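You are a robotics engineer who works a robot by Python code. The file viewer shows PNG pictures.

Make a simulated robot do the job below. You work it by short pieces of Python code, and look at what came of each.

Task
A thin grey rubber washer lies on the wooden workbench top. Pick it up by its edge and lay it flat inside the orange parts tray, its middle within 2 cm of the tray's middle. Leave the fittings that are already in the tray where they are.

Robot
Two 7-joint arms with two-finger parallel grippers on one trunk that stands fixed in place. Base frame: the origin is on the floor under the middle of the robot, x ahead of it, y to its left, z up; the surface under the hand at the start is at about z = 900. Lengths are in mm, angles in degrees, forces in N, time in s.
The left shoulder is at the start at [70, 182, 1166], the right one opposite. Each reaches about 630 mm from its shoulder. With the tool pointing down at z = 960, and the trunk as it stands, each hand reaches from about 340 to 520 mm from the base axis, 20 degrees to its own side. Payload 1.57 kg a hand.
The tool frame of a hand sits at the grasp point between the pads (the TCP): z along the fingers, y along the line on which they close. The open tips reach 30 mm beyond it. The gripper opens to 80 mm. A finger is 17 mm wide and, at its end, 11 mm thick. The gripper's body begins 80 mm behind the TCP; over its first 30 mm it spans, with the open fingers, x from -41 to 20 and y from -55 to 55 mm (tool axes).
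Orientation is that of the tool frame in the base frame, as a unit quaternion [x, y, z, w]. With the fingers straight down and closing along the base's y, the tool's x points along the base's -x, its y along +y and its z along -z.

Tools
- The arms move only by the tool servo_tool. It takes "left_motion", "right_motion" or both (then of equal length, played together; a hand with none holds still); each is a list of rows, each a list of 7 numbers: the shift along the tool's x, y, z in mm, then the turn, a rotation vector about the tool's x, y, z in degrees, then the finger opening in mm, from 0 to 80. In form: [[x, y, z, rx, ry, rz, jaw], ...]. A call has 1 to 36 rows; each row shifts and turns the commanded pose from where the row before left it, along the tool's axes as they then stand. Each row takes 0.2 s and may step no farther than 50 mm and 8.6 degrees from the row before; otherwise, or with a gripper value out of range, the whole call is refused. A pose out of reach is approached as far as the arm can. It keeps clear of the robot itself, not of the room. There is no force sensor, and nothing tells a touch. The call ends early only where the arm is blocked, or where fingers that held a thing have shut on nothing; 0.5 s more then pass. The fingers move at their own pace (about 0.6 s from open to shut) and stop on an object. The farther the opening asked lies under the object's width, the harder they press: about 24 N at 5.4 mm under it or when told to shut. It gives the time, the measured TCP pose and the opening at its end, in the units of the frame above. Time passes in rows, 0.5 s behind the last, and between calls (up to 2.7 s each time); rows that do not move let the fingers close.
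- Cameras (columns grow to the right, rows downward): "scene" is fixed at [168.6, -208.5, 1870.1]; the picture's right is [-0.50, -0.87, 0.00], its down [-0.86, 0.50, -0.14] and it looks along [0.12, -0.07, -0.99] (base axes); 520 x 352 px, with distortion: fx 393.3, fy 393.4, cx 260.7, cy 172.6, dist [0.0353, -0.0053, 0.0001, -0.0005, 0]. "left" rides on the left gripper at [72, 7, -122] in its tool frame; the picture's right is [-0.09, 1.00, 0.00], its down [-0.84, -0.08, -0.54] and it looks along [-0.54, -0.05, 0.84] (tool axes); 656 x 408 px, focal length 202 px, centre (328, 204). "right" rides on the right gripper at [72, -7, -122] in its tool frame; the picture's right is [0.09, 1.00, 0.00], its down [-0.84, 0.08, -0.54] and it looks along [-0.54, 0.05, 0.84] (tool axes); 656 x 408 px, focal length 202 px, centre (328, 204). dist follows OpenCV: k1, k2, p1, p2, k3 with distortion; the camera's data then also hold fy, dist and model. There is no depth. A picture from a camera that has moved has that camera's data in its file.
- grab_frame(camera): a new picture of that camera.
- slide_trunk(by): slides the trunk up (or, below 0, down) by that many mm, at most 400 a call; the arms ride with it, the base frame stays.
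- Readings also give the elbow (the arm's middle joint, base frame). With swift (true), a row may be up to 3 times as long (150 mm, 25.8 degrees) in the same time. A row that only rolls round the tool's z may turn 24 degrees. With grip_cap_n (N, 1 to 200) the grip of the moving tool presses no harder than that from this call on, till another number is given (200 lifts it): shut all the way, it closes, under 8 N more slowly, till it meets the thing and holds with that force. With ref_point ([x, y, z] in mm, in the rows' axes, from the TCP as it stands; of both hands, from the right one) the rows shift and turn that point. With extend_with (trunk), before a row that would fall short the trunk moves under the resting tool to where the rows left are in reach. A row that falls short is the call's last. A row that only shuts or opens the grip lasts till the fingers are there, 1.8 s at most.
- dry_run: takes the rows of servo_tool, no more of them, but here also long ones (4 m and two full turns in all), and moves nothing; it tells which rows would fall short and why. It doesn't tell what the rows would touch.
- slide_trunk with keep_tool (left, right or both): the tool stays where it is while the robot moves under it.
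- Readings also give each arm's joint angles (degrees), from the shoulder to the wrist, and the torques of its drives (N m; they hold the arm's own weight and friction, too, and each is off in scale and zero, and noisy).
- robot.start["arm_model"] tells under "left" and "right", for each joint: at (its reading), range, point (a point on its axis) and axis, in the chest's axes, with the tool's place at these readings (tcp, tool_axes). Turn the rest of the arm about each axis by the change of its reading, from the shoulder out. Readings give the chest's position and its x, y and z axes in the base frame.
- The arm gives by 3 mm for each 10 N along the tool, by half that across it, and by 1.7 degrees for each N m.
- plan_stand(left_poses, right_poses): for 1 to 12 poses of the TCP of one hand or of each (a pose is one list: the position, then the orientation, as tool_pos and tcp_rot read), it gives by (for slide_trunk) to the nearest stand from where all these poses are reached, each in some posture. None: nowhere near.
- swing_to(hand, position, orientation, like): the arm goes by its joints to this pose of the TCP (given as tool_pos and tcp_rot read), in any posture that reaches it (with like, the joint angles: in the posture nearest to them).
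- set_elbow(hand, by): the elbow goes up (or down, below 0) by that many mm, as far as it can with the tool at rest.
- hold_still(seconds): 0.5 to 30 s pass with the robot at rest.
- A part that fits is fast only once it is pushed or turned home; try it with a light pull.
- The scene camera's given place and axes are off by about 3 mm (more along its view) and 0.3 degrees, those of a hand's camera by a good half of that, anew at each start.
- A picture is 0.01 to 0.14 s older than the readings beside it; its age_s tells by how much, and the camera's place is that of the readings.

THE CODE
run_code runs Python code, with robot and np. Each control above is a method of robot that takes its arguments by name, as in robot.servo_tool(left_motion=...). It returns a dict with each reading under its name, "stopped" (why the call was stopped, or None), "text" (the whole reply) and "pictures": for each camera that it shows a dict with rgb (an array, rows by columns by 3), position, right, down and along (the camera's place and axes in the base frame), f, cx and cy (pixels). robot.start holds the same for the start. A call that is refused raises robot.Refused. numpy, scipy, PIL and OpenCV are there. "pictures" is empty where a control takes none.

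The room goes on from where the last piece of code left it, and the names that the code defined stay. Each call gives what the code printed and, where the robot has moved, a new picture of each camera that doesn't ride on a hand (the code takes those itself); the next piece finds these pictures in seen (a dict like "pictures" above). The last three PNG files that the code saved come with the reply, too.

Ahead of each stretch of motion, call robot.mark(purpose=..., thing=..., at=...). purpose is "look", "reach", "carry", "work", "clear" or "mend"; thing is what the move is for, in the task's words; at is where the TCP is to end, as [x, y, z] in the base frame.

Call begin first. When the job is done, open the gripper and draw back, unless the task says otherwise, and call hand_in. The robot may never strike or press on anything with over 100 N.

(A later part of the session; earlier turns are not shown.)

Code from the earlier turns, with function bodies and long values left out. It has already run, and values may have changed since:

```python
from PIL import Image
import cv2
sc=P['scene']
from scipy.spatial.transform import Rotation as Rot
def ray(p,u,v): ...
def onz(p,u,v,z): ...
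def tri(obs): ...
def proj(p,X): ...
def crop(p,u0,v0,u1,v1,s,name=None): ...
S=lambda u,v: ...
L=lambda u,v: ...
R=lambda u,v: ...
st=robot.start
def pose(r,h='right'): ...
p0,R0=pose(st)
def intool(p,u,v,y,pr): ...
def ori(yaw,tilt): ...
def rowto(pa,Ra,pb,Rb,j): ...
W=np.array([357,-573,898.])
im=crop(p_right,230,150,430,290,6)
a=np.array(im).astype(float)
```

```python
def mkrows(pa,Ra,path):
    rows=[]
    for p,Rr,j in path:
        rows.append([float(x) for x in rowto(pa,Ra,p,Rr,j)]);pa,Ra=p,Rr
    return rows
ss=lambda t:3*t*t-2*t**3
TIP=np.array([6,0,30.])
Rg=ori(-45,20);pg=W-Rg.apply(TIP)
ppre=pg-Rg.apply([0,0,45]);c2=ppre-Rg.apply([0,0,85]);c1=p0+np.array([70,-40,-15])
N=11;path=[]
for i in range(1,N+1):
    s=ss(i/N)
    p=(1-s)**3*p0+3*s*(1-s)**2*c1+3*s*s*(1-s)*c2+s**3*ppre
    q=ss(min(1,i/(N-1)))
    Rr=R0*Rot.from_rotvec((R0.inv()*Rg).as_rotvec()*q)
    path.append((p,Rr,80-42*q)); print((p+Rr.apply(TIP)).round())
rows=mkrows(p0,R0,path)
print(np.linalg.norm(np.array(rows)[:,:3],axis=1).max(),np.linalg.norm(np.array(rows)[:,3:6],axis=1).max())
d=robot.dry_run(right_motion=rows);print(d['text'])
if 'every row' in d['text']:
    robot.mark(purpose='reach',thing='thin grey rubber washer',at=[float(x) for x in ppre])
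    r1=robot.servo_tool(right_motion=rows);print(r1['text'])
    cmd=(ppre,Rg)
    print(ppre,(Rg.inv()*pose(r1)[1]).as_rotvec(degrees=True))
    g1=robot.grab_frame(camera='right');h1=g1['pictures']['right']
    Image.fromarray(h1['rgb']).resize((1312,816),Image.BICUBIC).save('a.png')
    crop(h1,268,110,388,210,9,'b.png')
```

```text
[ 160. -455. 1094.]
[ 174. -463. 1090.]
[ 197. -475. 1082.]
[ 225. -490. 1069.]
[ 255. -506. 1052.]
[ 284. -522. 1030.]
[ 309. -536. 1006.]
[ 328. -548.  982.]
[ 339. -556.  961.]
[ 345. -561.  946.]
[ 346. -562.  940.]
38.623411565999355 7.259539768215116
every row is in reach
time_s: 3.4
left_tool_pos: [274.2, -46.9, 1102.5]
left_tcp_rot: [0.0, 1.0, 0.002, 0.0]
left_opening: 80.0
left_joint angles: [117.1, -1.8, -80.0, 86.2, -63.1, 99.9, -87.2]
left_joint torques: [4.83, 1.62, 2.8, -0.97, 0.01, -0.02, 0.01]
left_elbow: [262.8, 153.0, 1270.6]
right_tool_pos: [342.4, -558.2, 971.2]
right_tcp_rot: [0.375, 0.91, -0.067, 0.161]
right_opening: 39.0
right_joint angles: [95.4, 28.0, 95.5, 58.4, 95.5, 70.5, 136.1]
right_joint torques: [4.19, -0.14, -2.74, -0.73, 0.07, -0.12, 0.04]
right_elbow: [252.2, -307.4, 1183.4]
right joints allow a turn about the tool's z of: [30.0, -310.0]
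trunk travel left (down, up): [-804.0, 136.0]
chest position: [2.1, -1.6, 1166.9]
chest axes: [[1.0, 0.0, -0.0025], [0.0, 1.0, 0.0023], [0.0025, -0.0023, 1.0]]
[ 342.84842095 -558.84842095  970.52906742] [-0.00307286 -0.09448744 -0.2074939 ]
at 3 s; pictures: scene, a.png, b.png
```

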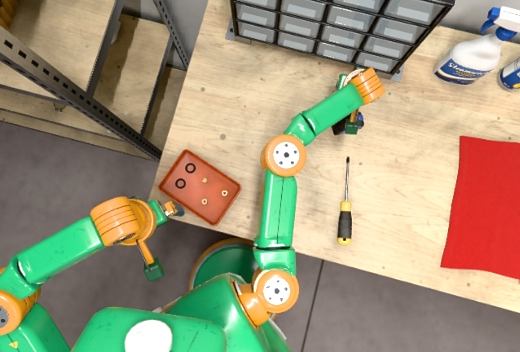

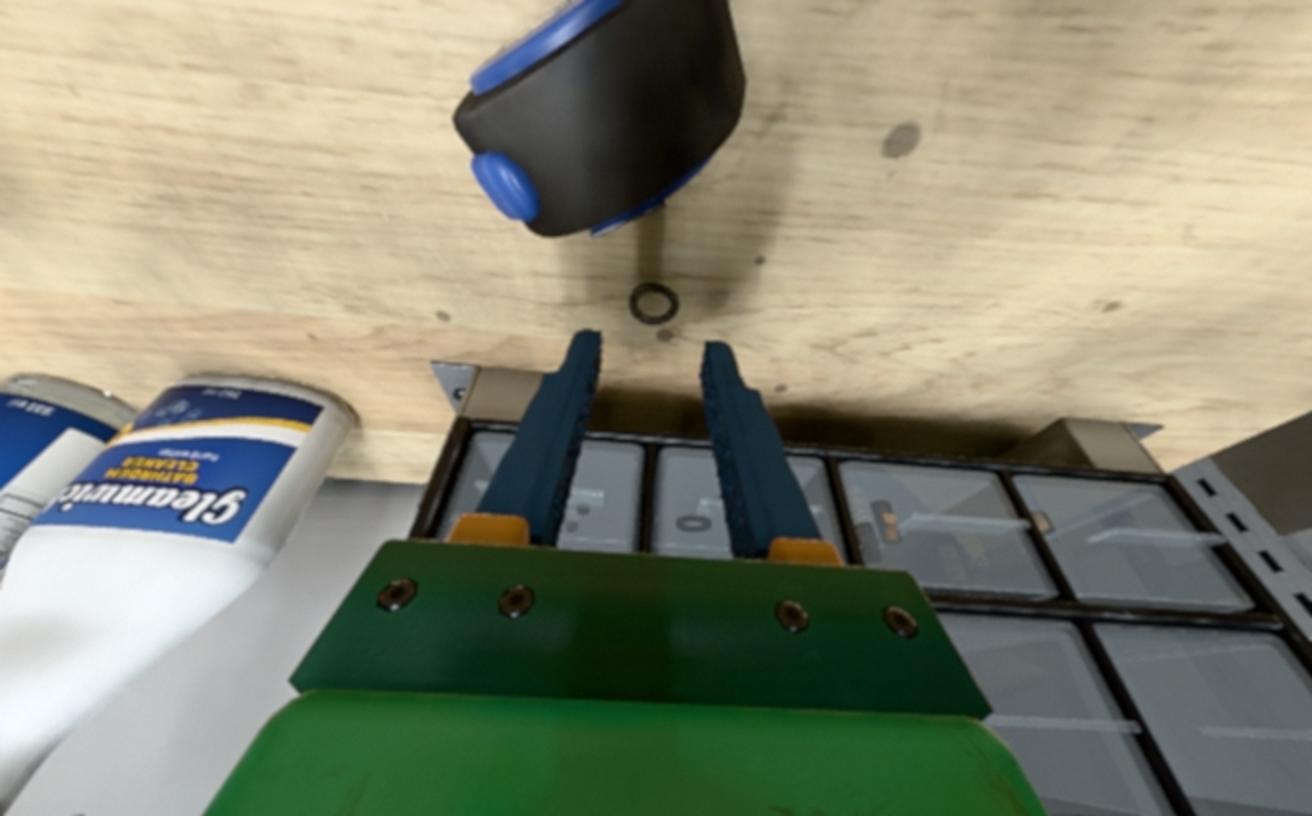

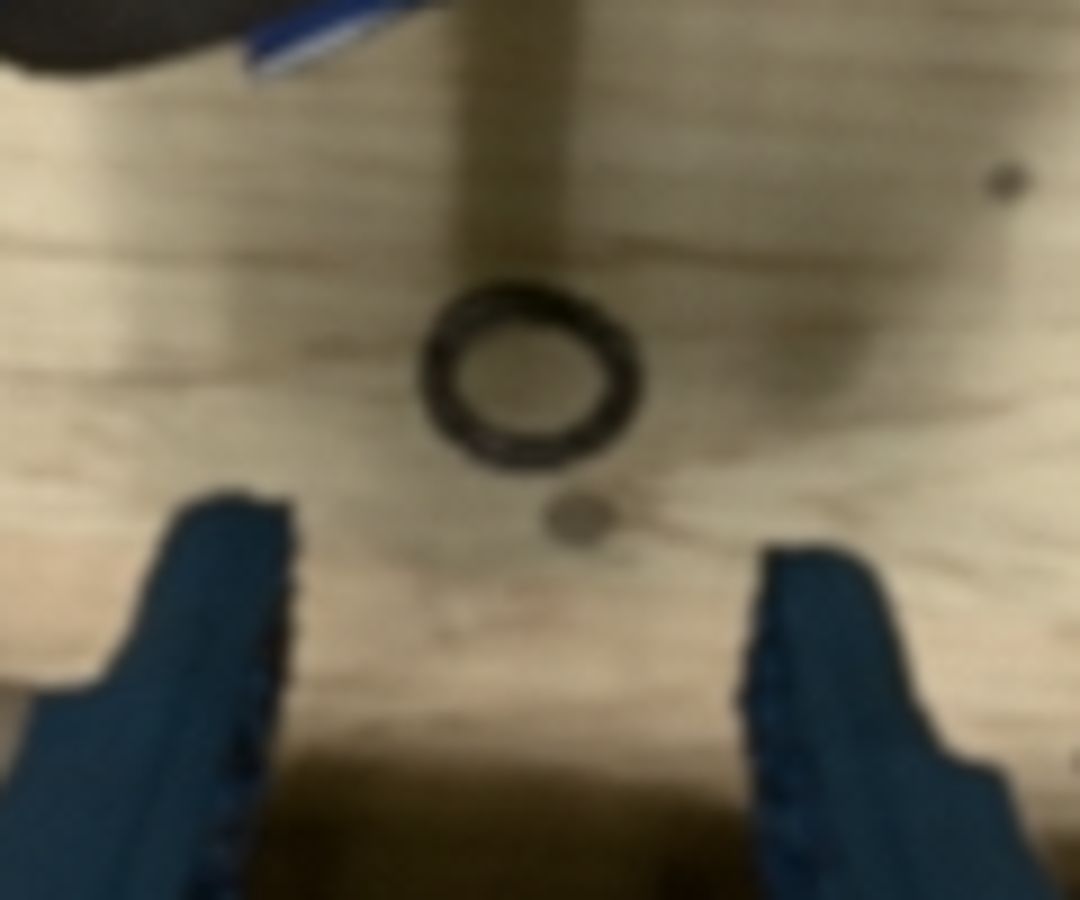

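```python
from scipy.optimize import least_squares
from scipy import ndimage as ndi
def blob(p,u,v,r=4):
    g=p['rgb'].astype(float).mean(2)
    for _ in range(3):
        yy,xx=np.mgrid[int(v)-r-2:int(v)+r+3,int(u)-r-2:int(u)+r+3];s=g[yy,xx]
        d=np.hypot(xx+.5-u,yy+.5-v);bg=np.median(s[d>r]);w=np.clip(bg-s,0,None)*(d<=r);w=np.clip(w-.3*w.max(),0,None)
        u,v=((xx+.5)*w).sum()/w.sum(),((yy+.5)*w).sum()/w.sum()
    return u,v
def ringfit(p,c,z,ro=12,ri=8.5):
    g=p['rgb'].astype(float).mean(2);u,v=proj(p,[c[0],c[1],z])
    k=int(np.linalg.norm(proj(p,[c[0]+ro,c[1],z])-[u,v])*1.3+6)
    yy,xx=np.mgrid[int(v)-k:int(v)+k+1,int(u)-k:int(u)+k+1]
    X=np.array([onz(p,a+.5,b+.5,z)[:2] for a,b in zip(xx.ravel(),yy.ravel())]);s=g[yy,xx].ravel()
    m=np.linalg.norm(X-c[:2],axis=1)<ro+4;X=X[m];s=s[m]
    from scipy.special import erf
    def f(q):
        d=np.linalg.norm(X-q[:2],axis=1);a=.5*(erf((d-q[3])/q[4])-erf((d-q[2])/q[4]))
        return (q[5]+(X-c[:2])@q[7:9])*(1-a)+q[6]*a-s
    return least_squares(f,[c[0],c[1],ro,ri,1,s.max(),s.min(),0,0],loss='soft_l1',f_scale=5).x.round(2)
print(ringfit(h1,W,899),ringfit(sc,W,899),ringfit(p_left,W,899),sep='\n')
p1,R1=pose(g1);print('cam in tool',R1.inv().apply(h1['position']-p1),R1.inv().apply(h1['along']),R0.inv().apply(p_right['along']))
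sc1=seen['scene']
feats={
 'k1':dict(s=(308,113),l=(112.5,195.5),r=(315.5,219.5),h=(450.5,70)),
 'k2':dict(s=(344.5,83),r=(259.7,222.8),h=(332.5,167.6),l=(61.5,209)),
 'k3':dict(s=(326,97.4),r=(287.8,221.5),h=(379.8,130),l=(83.5,180.3)),
 'k4':dict(s=(389.6,93.7),r=(213,186.5),h=(221.3,158)),
 'k5':dict(s=(319.4,63.2),h=(390.5,194)),
 'k6':dict(s=(248,217.3),l=(215.5,90),r=(463.5,164.5)),
 'k7':dict(s=(290.7,236.7),l=(133.5,7),r=(451.5,105.5)),
 'k8':dict(s=(223,137),l=(234,210.5)),
 'k9':dict(s=(261.7,79.3),r=(334.6,263.7),h=(555.5,153)),
 'k10':dict(l=(178,100),r=(430.7,165.5)),
}
cams=dict(s=sc,l=p_left,r=p_right,h=h1)
obs={}
for k,d in feats.items():
    obs[k]={c:blob(cams[c],*uv,r=11 if (k,c)==('k1','h') else 5 if (c=='h' or k in('k7','k10')) else 3) for c,uv in d.items()}
    print(k,tri([(cams[c],*uv) for c,uv in obs[k].items()]), tri([(cams[c],*obs[k][c]) for c in 'rh']) if 'r' in d and 'h' in d else '')
for uv in [(300.3,165.7),(352.9,170.8)]:
    o,d=ray(h1,*uv);o=R1.inv().apply(o-p1);d=R1.inv().apply(d);print('tip corner',o+d*(30-o[2])/d[2])
```

```text
[ 352.57 -571.12   12.04    7.6     1.31   90.     24.65    1.73   -0.79]
[ 3.5769e+02 -5.7007e+02  1.2510e+01  7.8000e+00  1.5900e+00  1.7903e+02
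  8.9830e+01  2.8000e-01  8.0000e-02]
[ 3.5599e+02 -5.7253e+02  1.2880e+01  7.0900e+00  2.3300e+00  1.4501e+02
  7.0260e+01  9.0000e-02  2.8000e-01]
Traceback (most recent call last):
  File "code6", line 23, in <module>
    p1,R1=pose(g1);print('cam in tool',R1.inv().apply(h1['position']-p1),R1.inv().apply(h1['along']),R0.inv().apply(p_right['along']))
          ~~~~^^^^
  File "code4", line 3, in pose
    def pose(r,h='right'): return np.array(r[h+'_tool_pos'],float),Rot.from_quat(r[h+'_tcp_rot'])
                                           ~^^^^^^^^^^^^^^^
KeyError: 'right_tool_pos'
at 3 s; pictures: none, as the robot has not moved
```

```python
np.set_printoptions(suppress=True,precision=3)
p1,R1=pose(r1);print('cam in tool',R1.inv().apply(h1['position']-p1),R1.inv().apply(h1['along']),R0.inv().apply(p_right['along']))
sc1=robot.grab_frame(camera='scene')['pictures']['scene']
feats={
 'k1':dict(s=(308,113),l=(112.5,195.5),r=(315.5,219.5),h=(450.5,70)),
 'k2':dict(s=(344.5,83),r=(259.7,222.8),h=(332.5,167.6),l=(61.5,209)),
 'k3':dict(s=(326,97.4),r=(287.8,221.5),h=(379.8,130),l=(83.5,180.3)),
 'k4':dict(s=(389.6,93.7),r=(213,186.5),h=(221.3,158)),
 'k5':dict(s=(319.4,63.2),h=(390.5,194)),
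 'k6':dict(s=(248,217.3),l=(215.5,90),r=(463.5,164.5)),
 'k7':dict(s=(290.7,236.7),l=(133.5,7),r=(451.5,105.5)),
 'k8':dict(s=(223,137),l=(234,210.5)),
 'k9':dict(s=(261.7,79.3),r=(334.6,263.7),h=(555.5,153)),
 'k10':dict(l=(178,100),r=(430.7,165.5)),
}
cams=dict(s=sc,l=p_left,r=p_right,h=h1)
obs={}
for k,d in feats.items():
    obs[k]={c:(uv if (k=='k2' and c!='h') or (k,c)==('k7','l') else blob(cams[c],*uv,r=11 if (k,c)==('k1','h') else 5 if (c=='h' or k in('k7','k10')) else 3)) for c,uv in d.items()}
    print(k,tri([(cams[c],*uv) for c,uv in obs[k].items()]), tri([(cams[c],*obs[k][c]) for c in 'rh']) if 'r' in d and 'h' in d else '')
for uv in [(300.3,165.7),(352.9,170.8)]:
    o,d=ray(h1,*uv);o=R1.inv().apply(o-p1);d=R1.inv().apply(d);print('tip corner',o+d*(30-o[2])/d[2])
```

```text
cam in tool [  74.249   -6.371 -120.646] [-0.539  0.048  0.841] [-0.539  0.047  0.841]
k1 (array([ 355.2, -459.6,  896.9]), [2.8, 1.7, 1.6, 2.3]) (array([ 346.1, -460.9,  908.1]), [0.1, 0.1])
k2 (array([ 376.1, -581.3,  895.9]), [3.3, 1.0, 2.3, 1.9]) (array([ 375. , -581.9,  895.2]), [1.0, 1.0])
k3 (array([ 355.8, -518.4,  894.1]), [13.6, 10.1, 8.1, 30.8]) (array([ 353.9, -517.4,  912.1]), [0.6, 0.6])
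k4 (array([ 293.5, -664. ,  896.8]), [2.6, 0.6, 2.4]) (array([ 291.3, -662.5,  899.1]), [0.9, 0.9])
k5 (array([ 460.1, -557.2,  892.2]), [0.1, 0.1]) 
k6 (array([ 205. , -198.3,  897.4]), [3.9, 2.7, 2.0]) 
k7 (array([ 115.5, -257. ,  898.1]), [9.9, 5.8, 6.0]) 
k8 (array([ 407.5, -239.8,  904.8]), [2.3, 2.3]) 
k9 (array([ 495. , -401.5,  892.6]), [0.8, 2.6, 1.9]) (array([ 479.7, -405.7,  904.5]), [0.9, 0.9])
k10 (array([ 212.7, -258.2,  898.1]), [0.6, 0.6]) 
tip corner [ 11.392 -22.997  30.   ]
tip corner [11.053 19.11  30.   ]
at 3 s; pictures: none, as the robot has not moved
```

```python
for k in obs: print(k,{c:np.round(v,1) for c,v in obs[k].items()})
obs['k3']['h']=(379.8,130.1);obs['k3']['s']=(326.1,97.4);obs['k3']['l']=(83.5,180.3);obs['k3']['r']=(287.8,221.5)
obs['k7'].pop('l',None)
obs['w']={c:proj(cams[c],[*ringfit(cams[c],W,899)[:2],899]) for c in 'slh'}
def pert(p,q):
    r=Rot.from_rotvec(q[3:],degrees=True);n=dict(p);n['position']=p['position']+q[:3]
    for a in('right','down','along'): n[a]=r.apply(p[a])
    return n
names=list(obs);cl=list(cams)
def res(x):
    z=x[0];Q=x[1:1+6*len(cl)].reshape(-1,6);X=x[1+6*len(cl):].reshape(-1,2);out=[]
    cs={c:pert(cams[c],Q[i]) for i,c in enumerate(cl)}
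    for i,k in enumerate(names):
        for c,uv in obs[k].items(): out+=list((proj(cs[c],[*X[i],z+(1 if k=='w' else 0)])-uv)/0.3)
    for i,c in enumerate(cl): out+=list(Q[i]/([3,3,5,.3,.3,.3] if c=='s' else [2,2,2,.25,.25,.25]))
    return np.array(out)
x0=np.r_[897,np.zeros(6*len(cl)),np.concatenate([onz(cams[list(obs[k])[0]],*list(obs[k].values())[0],897)[:2] for k in names])]
so=least_squares(res,x0,loss='soft_l1');x=so.x
print(x[0],x[1:25].reshape(-1,6),sep='\n');print(np.round(res(x),1))
C=np.linalg.inv(so.jac.T@so.jac);e=np.zeros(len(x));e[0]=1;e[21]=-1;print('sd z',C[0,0]**.5,'rel to h',x[0]-x[21],(e@C@e)**.5)
print('washer',x[-2:])
def rect(p,z,x0,x1,y0,y1,s):
    xs=np.arange(x1,x0,-1/s);ys=np.arange(y1,y0,-1/s);Y,X=np.meshgrid(ys,xs)
    uv=proj(p,np.stack([X.ravel(),Y.ravel(),np.full(X.size,z)],1))
    return cv2.remap(p['rgb'],(uv[0]-.5).reshape(X.shape).astype('f4'),(uv[1]-.5).reshape(X.shape).astype('f4'),cv2.INTER_CUBIC)
Image.fromarray(np.vstack([rect(pert(sc,x[1:7]),x[0],250,520,-750,-300,2),rect(pert(h1,x[19:25]),x[0],250,520,-750,-300,2)])).save('a.png')
```

```text
k1 {'s': array([308.2, 112.9]), 'l': array([112.6, 195.4]), 'r': array([315.5, 219.6]), 'h': array([450.4,  70.4])}
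k2 {'s': array([344.5,  83. ]), 'r': array([259.7, 222.8]), 'h': array([332.7, 167.4]), 'l': array([ 61.5, 209. ])}
k3 {'s': array([326. ,  97.6]), 'r': array([287.9, 221.8]), 'h': array([378.9, 130.2]), 'l': array([ 83.8, 180.5])}
k4 {'s': array([389.6,  93.8]), 'r': array([212.9, 186.7]), 'h': array([221.7, 158.2])}
k5 {'s': array([320.6,  61.5]), 'h': array([389.5, 196.9])}
k6 {'s': array([248.4, 217.1]), 'l': array([215.2,  89.8]), 'r': array([463.4, 164.7])}
k7 {'s': array([284.9, 236.9]), 'l': array([133.5,   7. ]), 'r': array([451.5, 106.2])}
k8 {'s': array([223., 137.]), 'l': array([234.1, 210.4])}
k9 {'s': array([261.8,  79.2]), 'r': array([334.5, 263.7]), 'h': array([555.9, 153.4])}
k10 {'l': array([179. , 100.1]), 'r': array([431.4, 166.1])}
898.1202835597782
[[  0.201  -3.108 -10.118  -0.136   0.067  -0.099]
 [ -1.444   1.445  -0.034  -0.055   0.024  -0.007]
 [ -0.339   0.596   1.145   0.018   0.026  -0.002]
 [  2.003  -0.852  -0.244  -0.106  -0.014  -0.043]]
[-0.2 -0.1 -0.7 -0.2 -0.1  0.1  0.2  0.1  0.7  0.4  0.5 -0.   0.2  0.6
 -0.1 -0.4  0.6  0.9 -0.7  0.1 -0.4 -0.4 10.9 74.4  0.   0.2 -0.2 -0.
  0.1  0.  -2.5  0.2 -0.5  0.1 -0.5 -0.5 -0.  -0.3 -0.1 -0.1 14.4 -0.3
  0.8  0.4 -0.4 -0.1 -0.2 -0.2  0.2 -0.3  0.4  0.1 -0.1 -0.1  0.5 -0.
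 -0.5 -0.5 -0.2 -0.2 -0.5  0.   0.2 -0.1  0.1 -1.  -2.  -0.5  0.2 -0.3
 -0.7  0.7 -0.  -0.2  0.1 -0.  -0.2  0.3  0.6  0.1  0.1 -0.   1.  -0.4
 -0.1 -0.4 -0.1 -0.2]
sd z 2.202839860805086 rel to h 898.3644509121885 1.2509129606655565
washer [ 354.462 -572.176]
at 3 s; pictures: a.png
```

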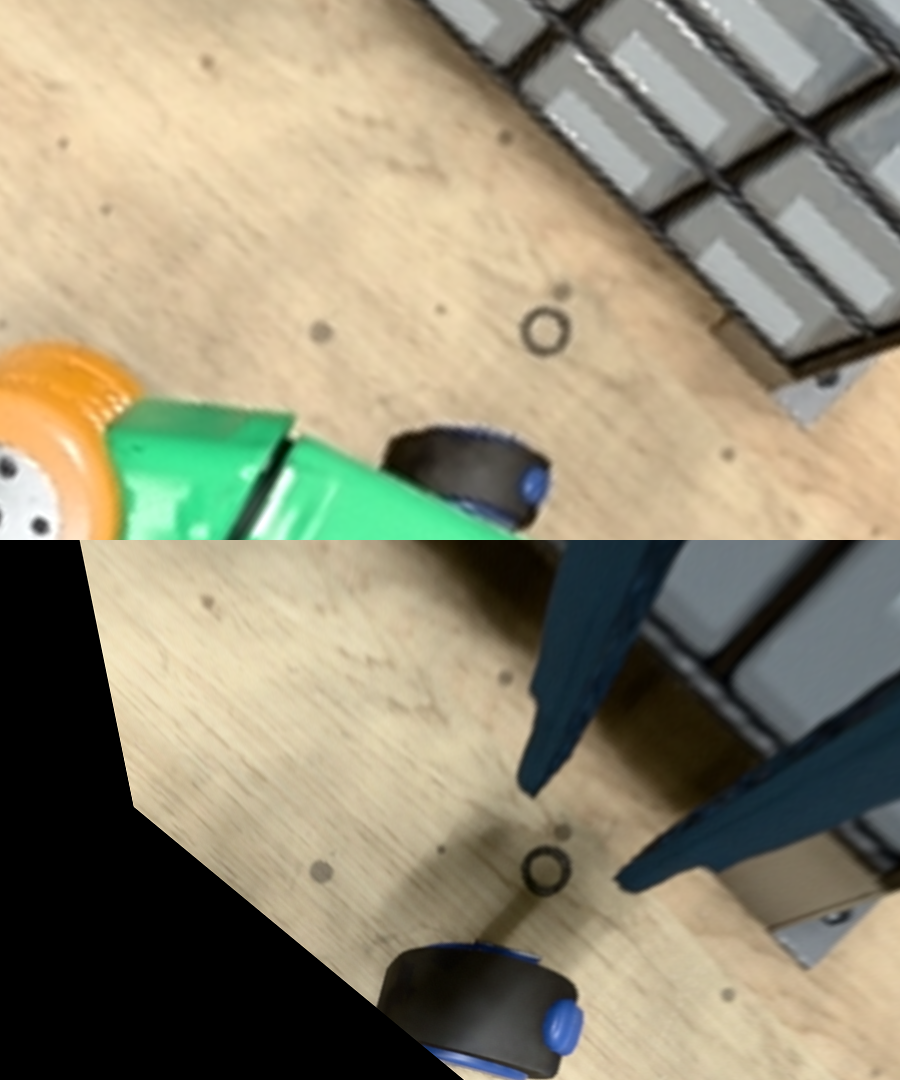

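```python
ZT=898.3
wc=ringfit(h1,W,ZT+1)[:2]
corner=p1+R1.apply([11.2,-1.9,30]);fw=np.array([.7071,-.7071,0])
goal=np.array([*wc,ZT])-2*fw
dl=goal+[0,0,4]-corner;print(corner,goal,dl,Rg.inv().apply(dl))
pn=cmd[0]+dl
path=[(cmd[0]+dl*ss(i/5),Rg,38) for i in range(1,6)]
rows=mkrows(*cmd,path)
d=robot.dry_run(right_motion=rows+[[*Rg.inv().apply([0,0,-7]),0,0,0,38]]);print(d['text'])
if 'every row' in d['text']:
    robot.mark(purpose='reach',thing='thin grey rubber washer',at=[float(x) for x in pn])
    r2=robot.servo_tool(right_motion=rows);print(r2['text'])
    cmd=(pn,Rg);p2,R2=pose(r2)
    print(pn,(Rg.inv()*R2).as_rotvec(degrees=True))
    h2=robot.grab_frame(camera='right')['pictures']['right']
    print('cam in tool',R2.inv().apply(h2['position']-p2),h2['position']-h1['position'],p2-p1)
    print(ringfit(h2,W,ZT+1),ringfit(h1,W,ZT+1))
    Image.fromarray(h2['rgb']).resize((1312,816),Image.BICUBIC).save('a.png')
    crop(h2,278,130,378,210,11,'b.png')
```

```text
[ 340.884 -559.426  939.18 ] [ 350.976 -569.546  898.3  ] [ 10.091 -10.119 -36.88 ] [-0.816 -0.02  39.544]
every row is in reach
time_s: 4.6
left_tool_pos: [274.3, -47.0, 1102.6]
left_tcp_rot: [0.0, 1.0, 0.002, 0.0]
left_opening: 80.0
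left_joint angles: [117.1, -1.7, -79.9, 86.3, -63.1, 99.8, -87.2]
left_joint torques: [4.69, 1.63, 2.77, -1.13, 0.01, 0.04, 0.01]
left_elbow: [260.0, 156.6, 1272.9]
right_tool_pos: [352.4, -568.6, 934.2]
right_tcp_rot: [0.375, 0.91, -0.069, 0.159]
right_opening: 39.0
right_joint angles: [88.2, 33.7, 99.9, 45.8, 96.9, 66.1, 142.3]
right_joint torques: [5.12, -0.26, -1.91, -0.34, 0.19, -0.24, -0.02]
right_elbow: [238.1, -322.7, 1157.8]
right joints allow a turn about the tool's z of: [30.0, -320.0]
trunk travel left (down, up): [-804.0, 136.0]
chest position: [2.2, -1.9, 1166.9]
chest axes: [[1.0, 0.0, -0.0026], [0.0, 1.0, 0.0025], [0.0026, -0.0025, 1.0]]
[ 352.94  -568.968  933.649] [ 0.292  0.028 -0.26 ]
cam in tool [  74.244   -5.721 -120.15 ] [ 11.1  -9.8 -37.2] [ 10.  -10.4 -37. ]
[ 348.63 -572.19   11.39   -8.58    8.2    80.45   20.87    0.02   -1.87] [ 352.39 -570.96   12.01    7.59    1.32   90.48   24.58    1.7    -0.85]
at 5 s; pictures: scene, a.png, b.png
```

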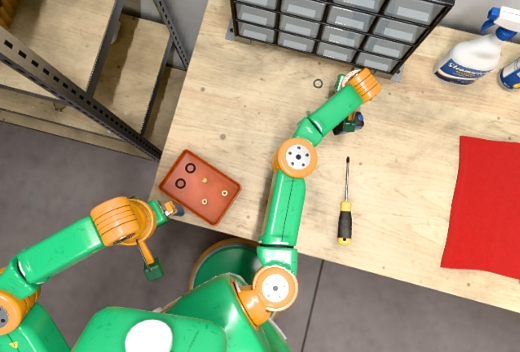

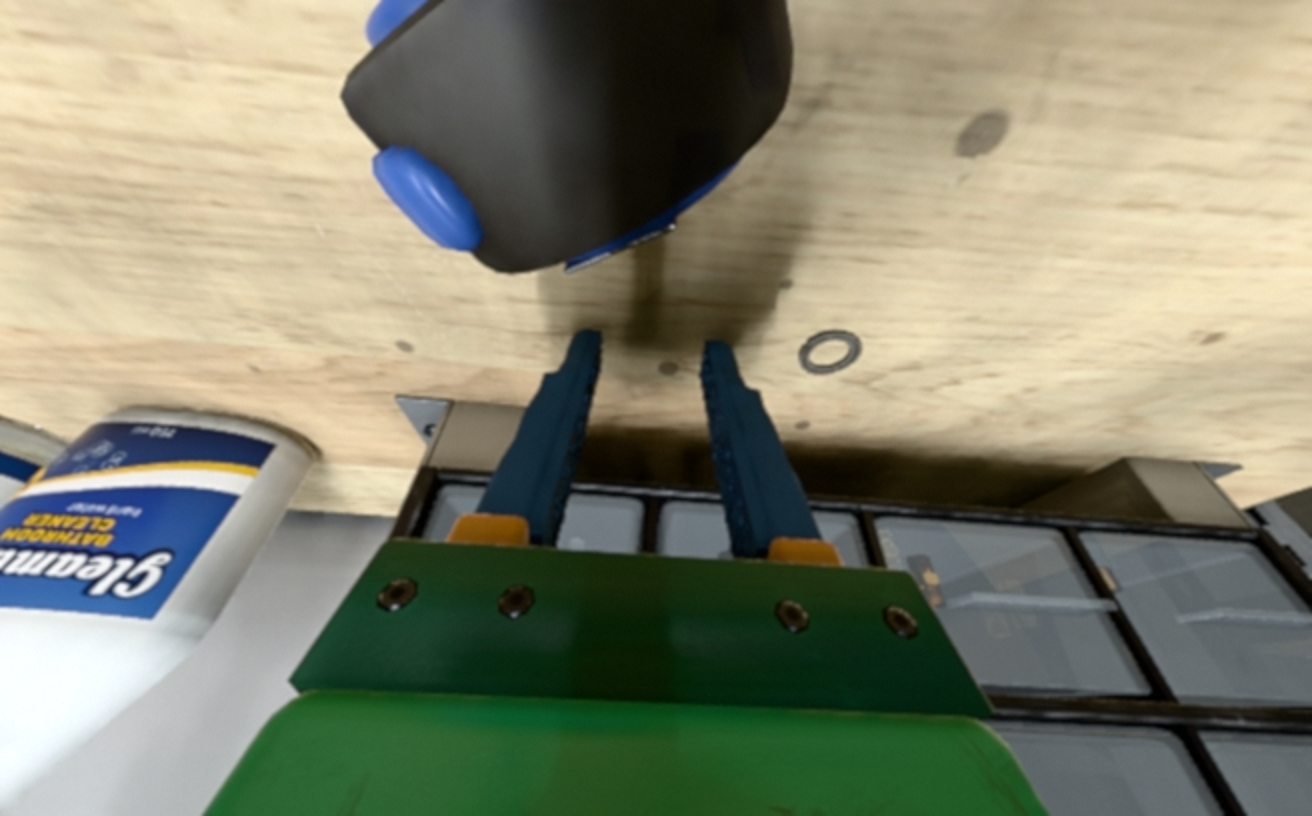

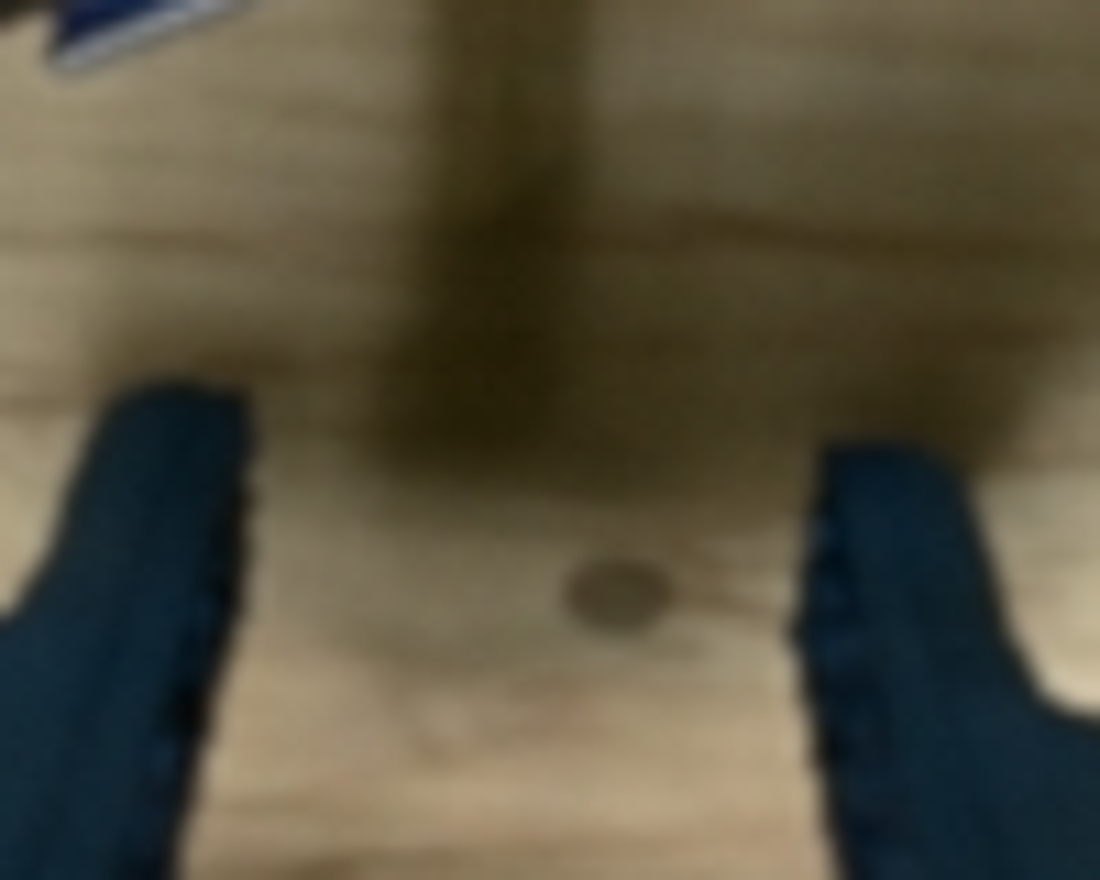

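```python
w0=onz(h2,415,176,ZT+1)
print(ringfit(h2,w0,ZT+1))
h2b=robot.grab_frame(camera='right')['pictures']['right']
print(ringfit(h2b,w0,ZT+1))
scC=lambda p:pert(p,so.x[1:7])
sc2=robot.grab_frame(camera='scene')['pictures']['scene']
print(ringfit(scC(sc2),w0,ZT+1))
for k,uv,r in [('k1',(491,67),14),('k2',(334.3,184),6),('k4',(202,173),5),('k9',(606,169),6),('k3',(393,142),3)]:
    uv=blob(h2,*uv,r=r);print(k,onz(h2,*uv,ZT)-onz(h1,*obs[k]['h'],ZT))
for uv in [(300.3,165.7),(352.9,170.8)]:
    o,d=ray(h2,*uv);print('corner',o+d*160.7/(d@h2['along']))
print('tape edge',tri([(h1,591/2,235/2),(h2,566/2,270/2)]),tri([(h1,505/2,185/2),(h2,425/2,195/2)]))
crop(h2b,375,145,455,205,12,'b.png')
crop(sc2,280,40,400,150,8,'a.png')
```

```text
[ 405.52 -519.18   12.85    7.46    0.96  194.43   96.44    0.21    0.37]
[ 405.52 -519.19   12.85    7.47    0.97  177.61   87.41    0.19    0.35]
[ 406.58 -521.3    12.26    8.01    1.45  199.5    84.99    0.56    0.27]
k1 [0.805 0.714 0.   ]
k2 [0.023 2.029 0.   ]
k4 [1.01  2.193 0.   ]
k9 [1.128 0.661 0.   ]
k3 [0.354 0.077 0.   ]
corner [ 337.071 -584.51   900.982]
corner [ 365.912 -553.941  902.734]
tape edge (array([ 293.7, -542.4,  948.4]), [0.7, 0.7]) (array([ 268.5, -547.9,  951.8]), [0.1, 0.1])
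at 5 s; pictures: b.png, a.png
```

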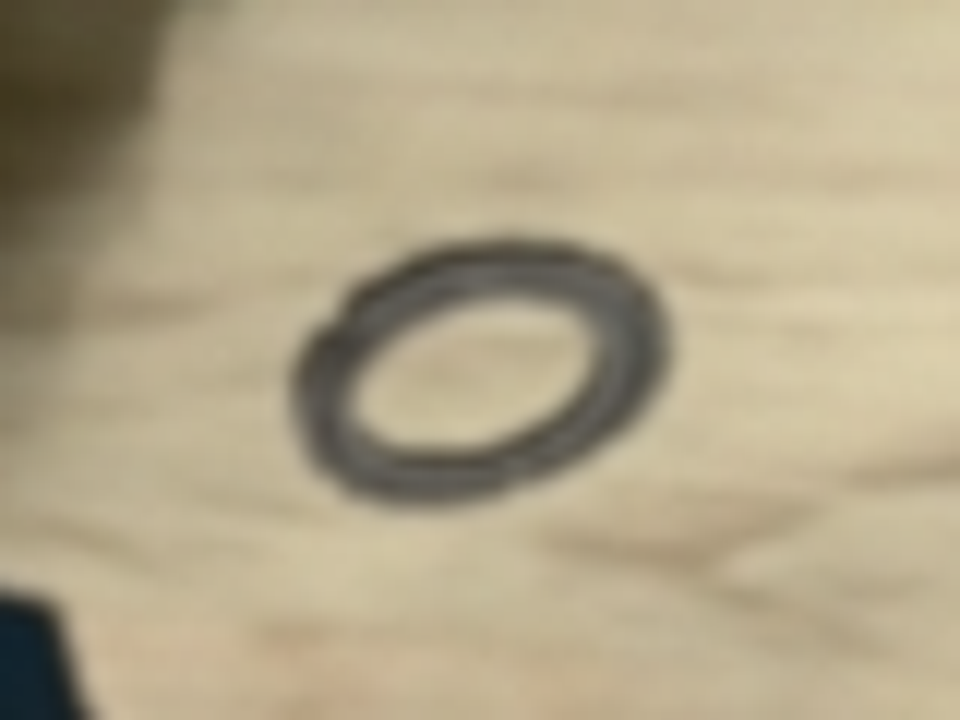

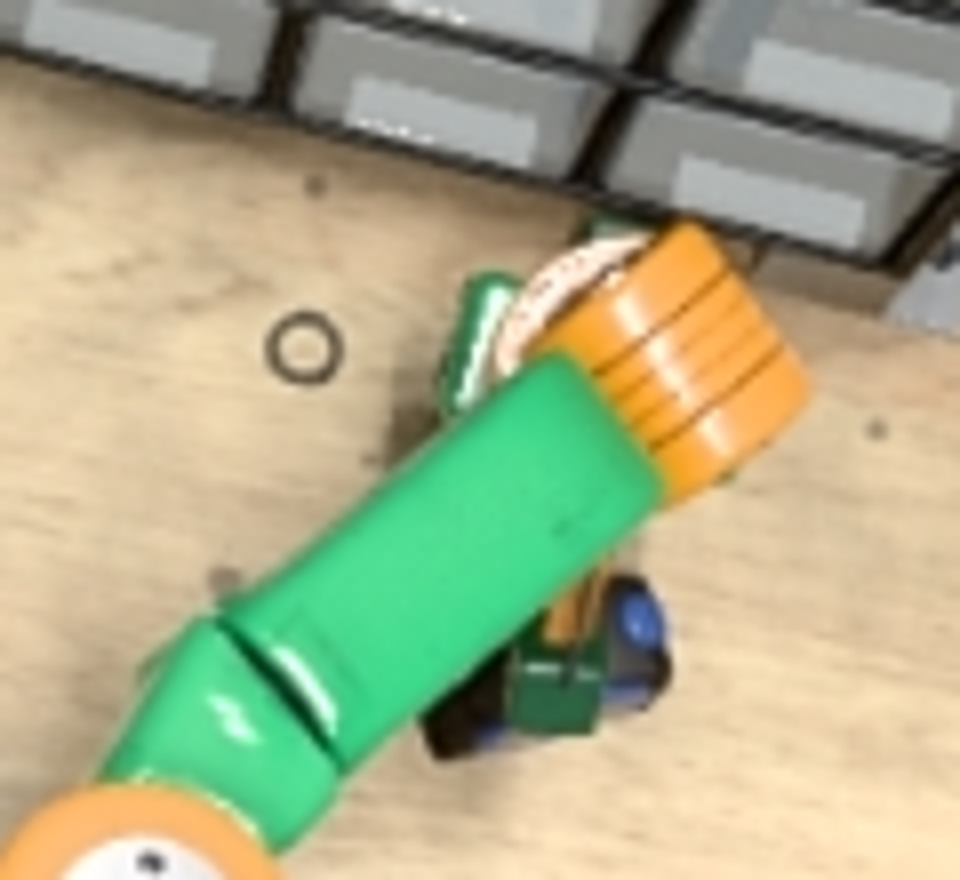

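```python
corner=np.array([351.5,-569.2,901.9]);W2=np.array([405.5,-519.2,ZT])
dl=W2-2*fw+[0,0,3.6]-corner;print(dl)
pn=cmd[0]+dl
hs=[(0.0,9),(0.15,17),(0.5,20),(0.85,17),(1,10),(1,3),(1,0)]
path=[(cmd[0]+dl*s+[0,0,h],Rg,38) for s,h in hs]
rows=mkrows(*cmd,path)
d=robot.dry_run(right_motion=rows+[[*Rg.inv().apply([0,0,-7]),0,0,0,38]]);print(d['text'])
if 'every row' in d['text']:
    robot.mark(purpose='mend',thing='thin grey rubber washer',at=[float(x) for x in pn])
    r3=robot.servo_tool(right_motion=rows);print(r3['text'])
    cmd=(pn,Rg);p3,R3=pose(r3)
    print(pn,(Rg.inv()*R3).as_rotvec(degrees=True))
    h3=robot.grab_frame(camera='right')['pictures']['right']
    print('cam in tool',R3.inv().apply(h3['position']-p3))
    print(ringfit(h3,W2,ZT+1))
    o,d=ray(h3,326.6,168.25);print('corner',o+d*160.7/(d@h3['along']))
    Image.fromarray(h3['rgb']).resize((1312,816),Image.BICUBIC).save('a.png')
    crop(h3,278,130,378,210,11,'b.png')
```

```text
[52.586 51.414  0.   ]
every row is in reach
time_s: 6.3
left_tool_pos: [274.2, -47.1, 1102.6]
left_tcp_rot: [0.0, 1.0, 0.002, 0.0]
left_opening: 80.0
left_joint angles: [117.2, -1.8, -79.9, 86.2, -63.1, 99.8, -87.2]
left_joint torques: [4.44, 1.86, 2.75, -1.02, 0.0, 0.04, 0.0]
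left_elbow: [261.0, 150.4, 1268.5]
right_tool_pos: [405.3, -516.4, 934.5]
right_tcp_rot: [0.375, 0.91, -0.069, 0.159]
right_opening: 39.0
right_joint angles: [88.3, 21.1, 98.7, 50.2, 95.5, 64.7, 151.0]
right_joint torques: [5.68, 0.31, -2.28, -0.52, 0.09, -0.16, 0.01]
right_elbow: [263.9, -280.5, 1157.6]
right joints allow a turn about the tool's z of: [20.0, -330.0]
trunk travel left (down, up): [-804.0, 136.0]
chest position: [2.4, -1.6, 1166.9]
chest axes: [[1.0, 0.0, -0.0028], [0.0, 1.0, 0.0022], [0.0028, -0.0022, 1.0]]
[ 405.526 -517.554  933.649] [ 0.292  0.028 -0.26 ]
cam in tool [  72.219   -7.994 -120.356]
[ 404.68 -528.16  144.92 -176.58  123.64 3894.36 -275.86  -22.47  -65.57]
corner [ 403.984 -519.979  903.041]
at 6 s; pictures: scene, a.png, b.png
```

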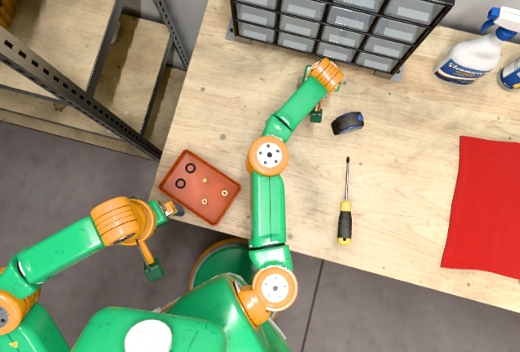

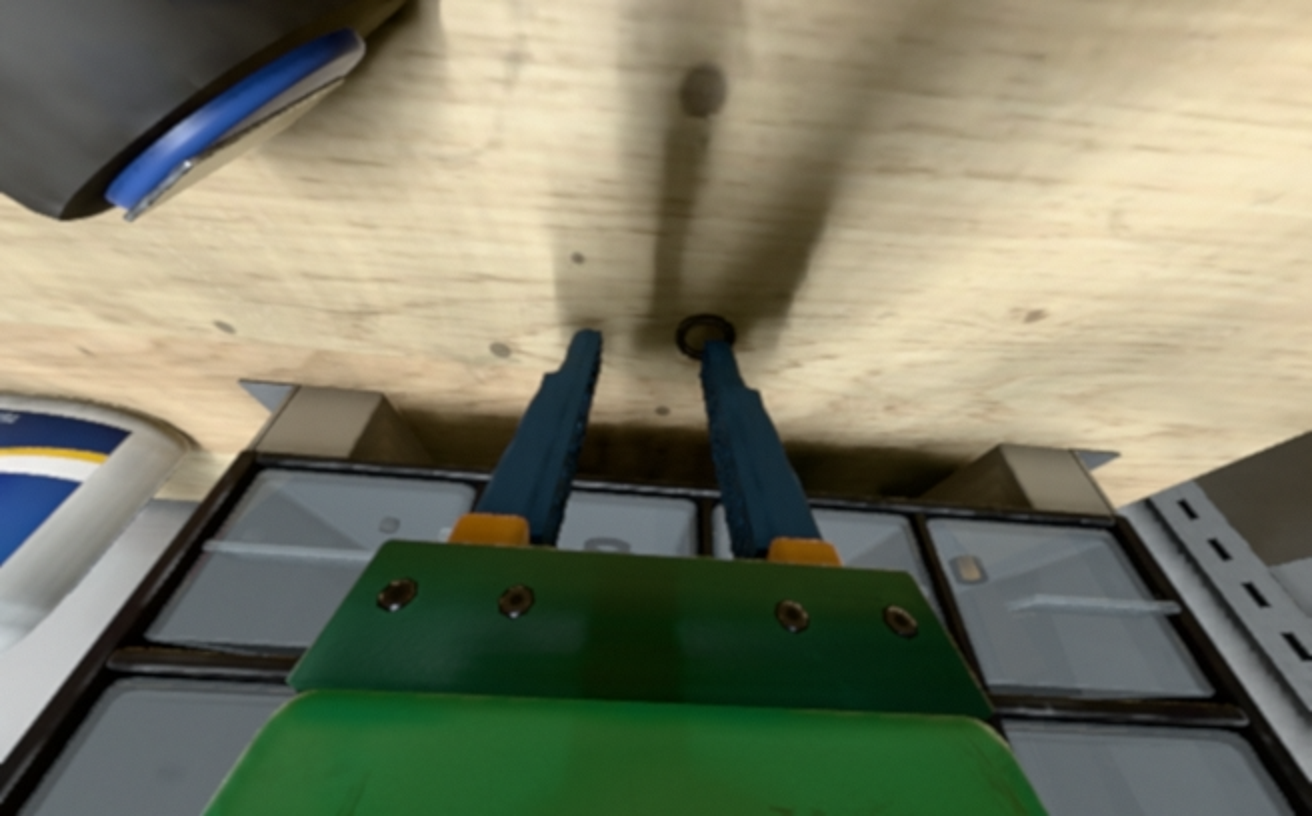

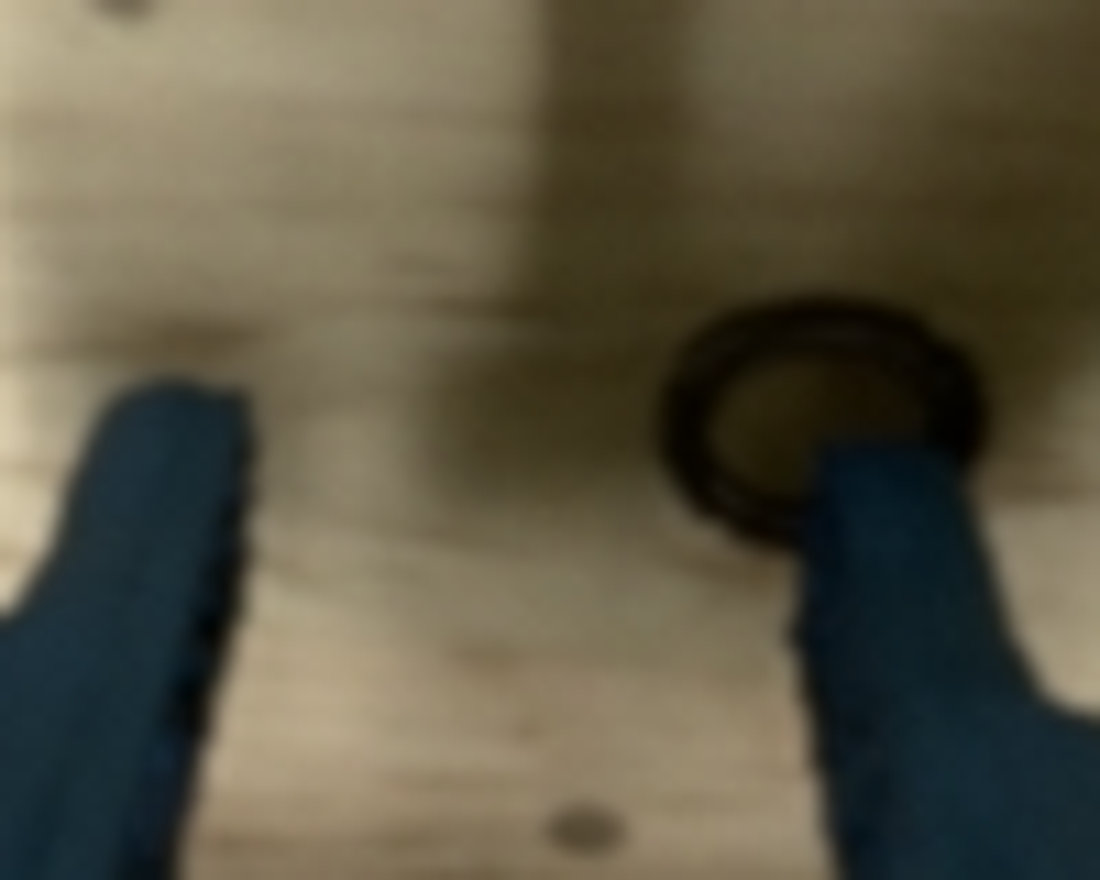

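```python
r4=robot.hold_still(seconds=1.0);print(r4['right_tool_pos'],r4['right_joint torques'],r4['time_s'])
h4=robot.grab_frame(camera='right')['pictures']['right']
print(h3['position'],h4['position'])
print(onz(h3,278+823/11,130+424/11,ZT+1))
def gam(im,g=0.55):
    a=np.array(im).astype(float);return Image.fromarray((255*(a/255)**g).astype('uint8'))
Image.fromarray(np.vstack([np.array(gam(crop(h,288,148,398,193,11))) for h in (h3,h4)])).save('b.png')
for k,uv,r in [('k1',(351,45),14),('k2',(250,175),6),('k4',(112,163.5),6),('k9',(517.5,158),6),('k3',(289,129),4)]:
    uv=blob(h3,*uv,r=r);print(k,onz(h3,*uv,ZT)-onz(h1,*obs[k]['h'],ZT),tri([(h3,*uv),(h1,*obs[k]['h'])]))
```

```text
[405.2, -516.4, 934.7] [5.53, 0.06, -2.23, -0.53, 0.08, -0.25, 0.03] 7.3
[ 322.8 -444.8 1023. ] [ 322.7 -444.8 1023.2]
[ 419.997 -505.655  899.3  ]
k1 [ 0.169 -2.623  0.   ] (array([ 350.5, -460.6,  902.1]), [1.0, 1.0])
k2 [ 0.478 -1.222  0.   ] (array([ 371.4, -579.1,  899.3]), [0.4, 0.4])
k4 [-0.041 -0.646  0.   ] (array([ 290.8, -662. ,  898.8]), [0.1, 0.1])
k9 [ 0.996 -0.845  0.   ] (array([ 481.3, -404.8,  903. ]), [0.4, 0.4])
k3 [ 0.885 -0.858  0.   ] (array([ 363.4, -519.5,  898.5]), [0.5, 0.5])
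at 7 s; pictures: scene, b.png
```

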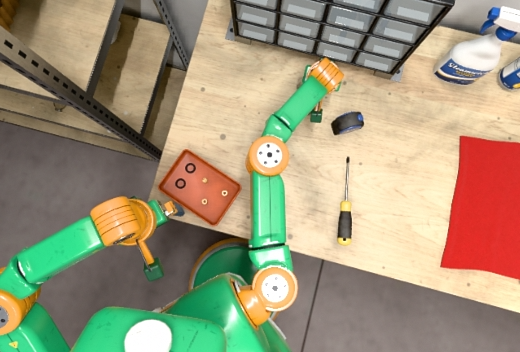

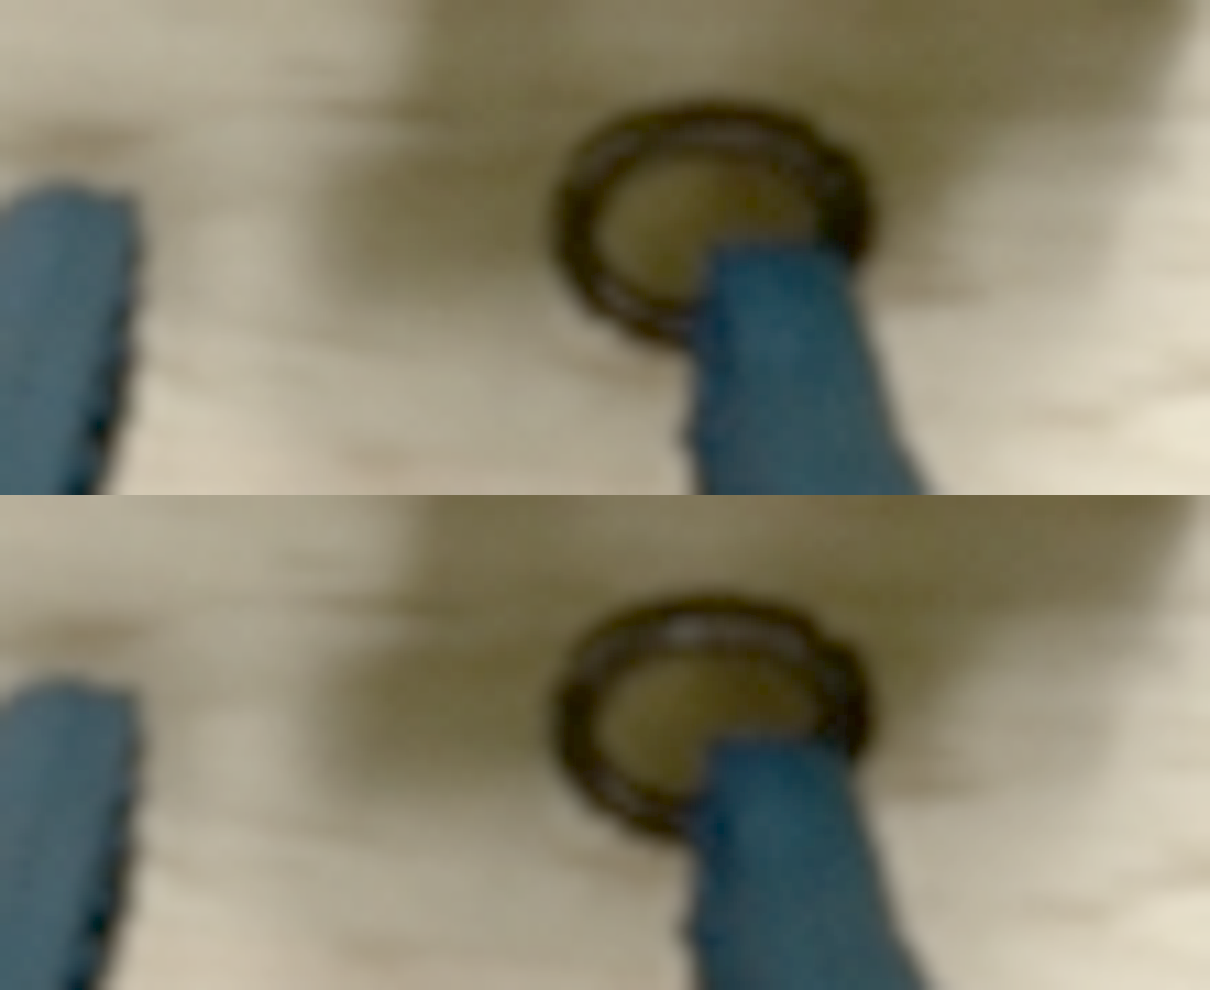

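```python
corner=np.array([404.0,-520.0,903.1]);W3=np.array([420.0,-505.7,ZT])
dl=W3-2*fw+[0,0,0.3]-corner;print(dl)
pn=cmd[0]+dl
hs=[(0.05,6),(0.5,9),(0.95,6),(1,0),(1,dl[2])]
path=[(cmd[0]+dl*[s,s,0]+[0,0,h],Rg,38 if i<3 else 33) for i,(s,h) in enumerate(hs)]
rows=mkrows(*cmd,path)
d=robot.dry_run(right_motion=rows+[[*Rg.inv().apply([0,0,-4]),0,0,0,33]]);print(d['text'])
if 'every row' in d['text']:
    robot.mark(purpose='mend',thing='thin grey rubber washer',at=[float(x) for x in pn])
    r5=robot.servo_tool(right_motion=rows);print(r5['text'])
    cmd=(pn,Rg);p5,R5=pose(r5)
    print(pn,(Rg.inv()*R5).as_rotvec(degrees=True))
    h5=robot.grab_frame(camera='right')['pictures']['right']
    o,d=ray(h5,326.6,168.25);print('corner',o+d*160.7/(d@h5['along']))
    Image.fromarray(h5['rgb']).resize((1312,816),Image.BICUBIC).save('a.png')
    gam(crop(h5,278,140,378,200,12),.7).save('b.png')
```

```text
[14.586 15.714 -4.5  ]
every row is in reach
time_s: 8.6
left_tool_pos: [273.4, -46.7, 1102.7]
left_tcp_rot: [0.0, 1.0, 0.002, 0.0]
left_opening: 80.0
left_joint angles: [117.2, -1.8, -79.9, 86.3, -63.1, 99.8, -87.1]
left_joint torques: [4.27, 1.87, 2.58, -1.15, -0.04, -0.02, -0.03]
left_elbow: [261.0, 150.4, 1268.5]
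right_tool_pos: [418.8, -501.1, 931.0]
right_tcp_rot: [0.376, 0.91, -0.069, 0.159]
right_opening: 33.2
right_joint angles: [87.6, 18.0, 98.7, 50.0, 95.1, 63.9, 154.5]
right_joint torques: [4.04, -0.79, -1.05, -0.29, -0.03, 0.51, -0.04]
right_elbow: [267.2, -271.7, 1156.5]
right joints allow a turn about the tool's z of: [10.0, -330.0]
trunk travel left (down, up): [-804.0, 136.0]
chest position: [1.9, -1.2, 1167.0]
chest axes: [[1.0, 0.0, -0.0023], [0.0001, 1.0, 0.0019], [0.0023, -0.0019, 1.0]]
[ 420.111 -501.84   929.149] [ 0.31   0.035 -0.155]
corner [ 417.169 -503.271  899.932]
at 9 s; pictures: scene, a.png, b.png
```

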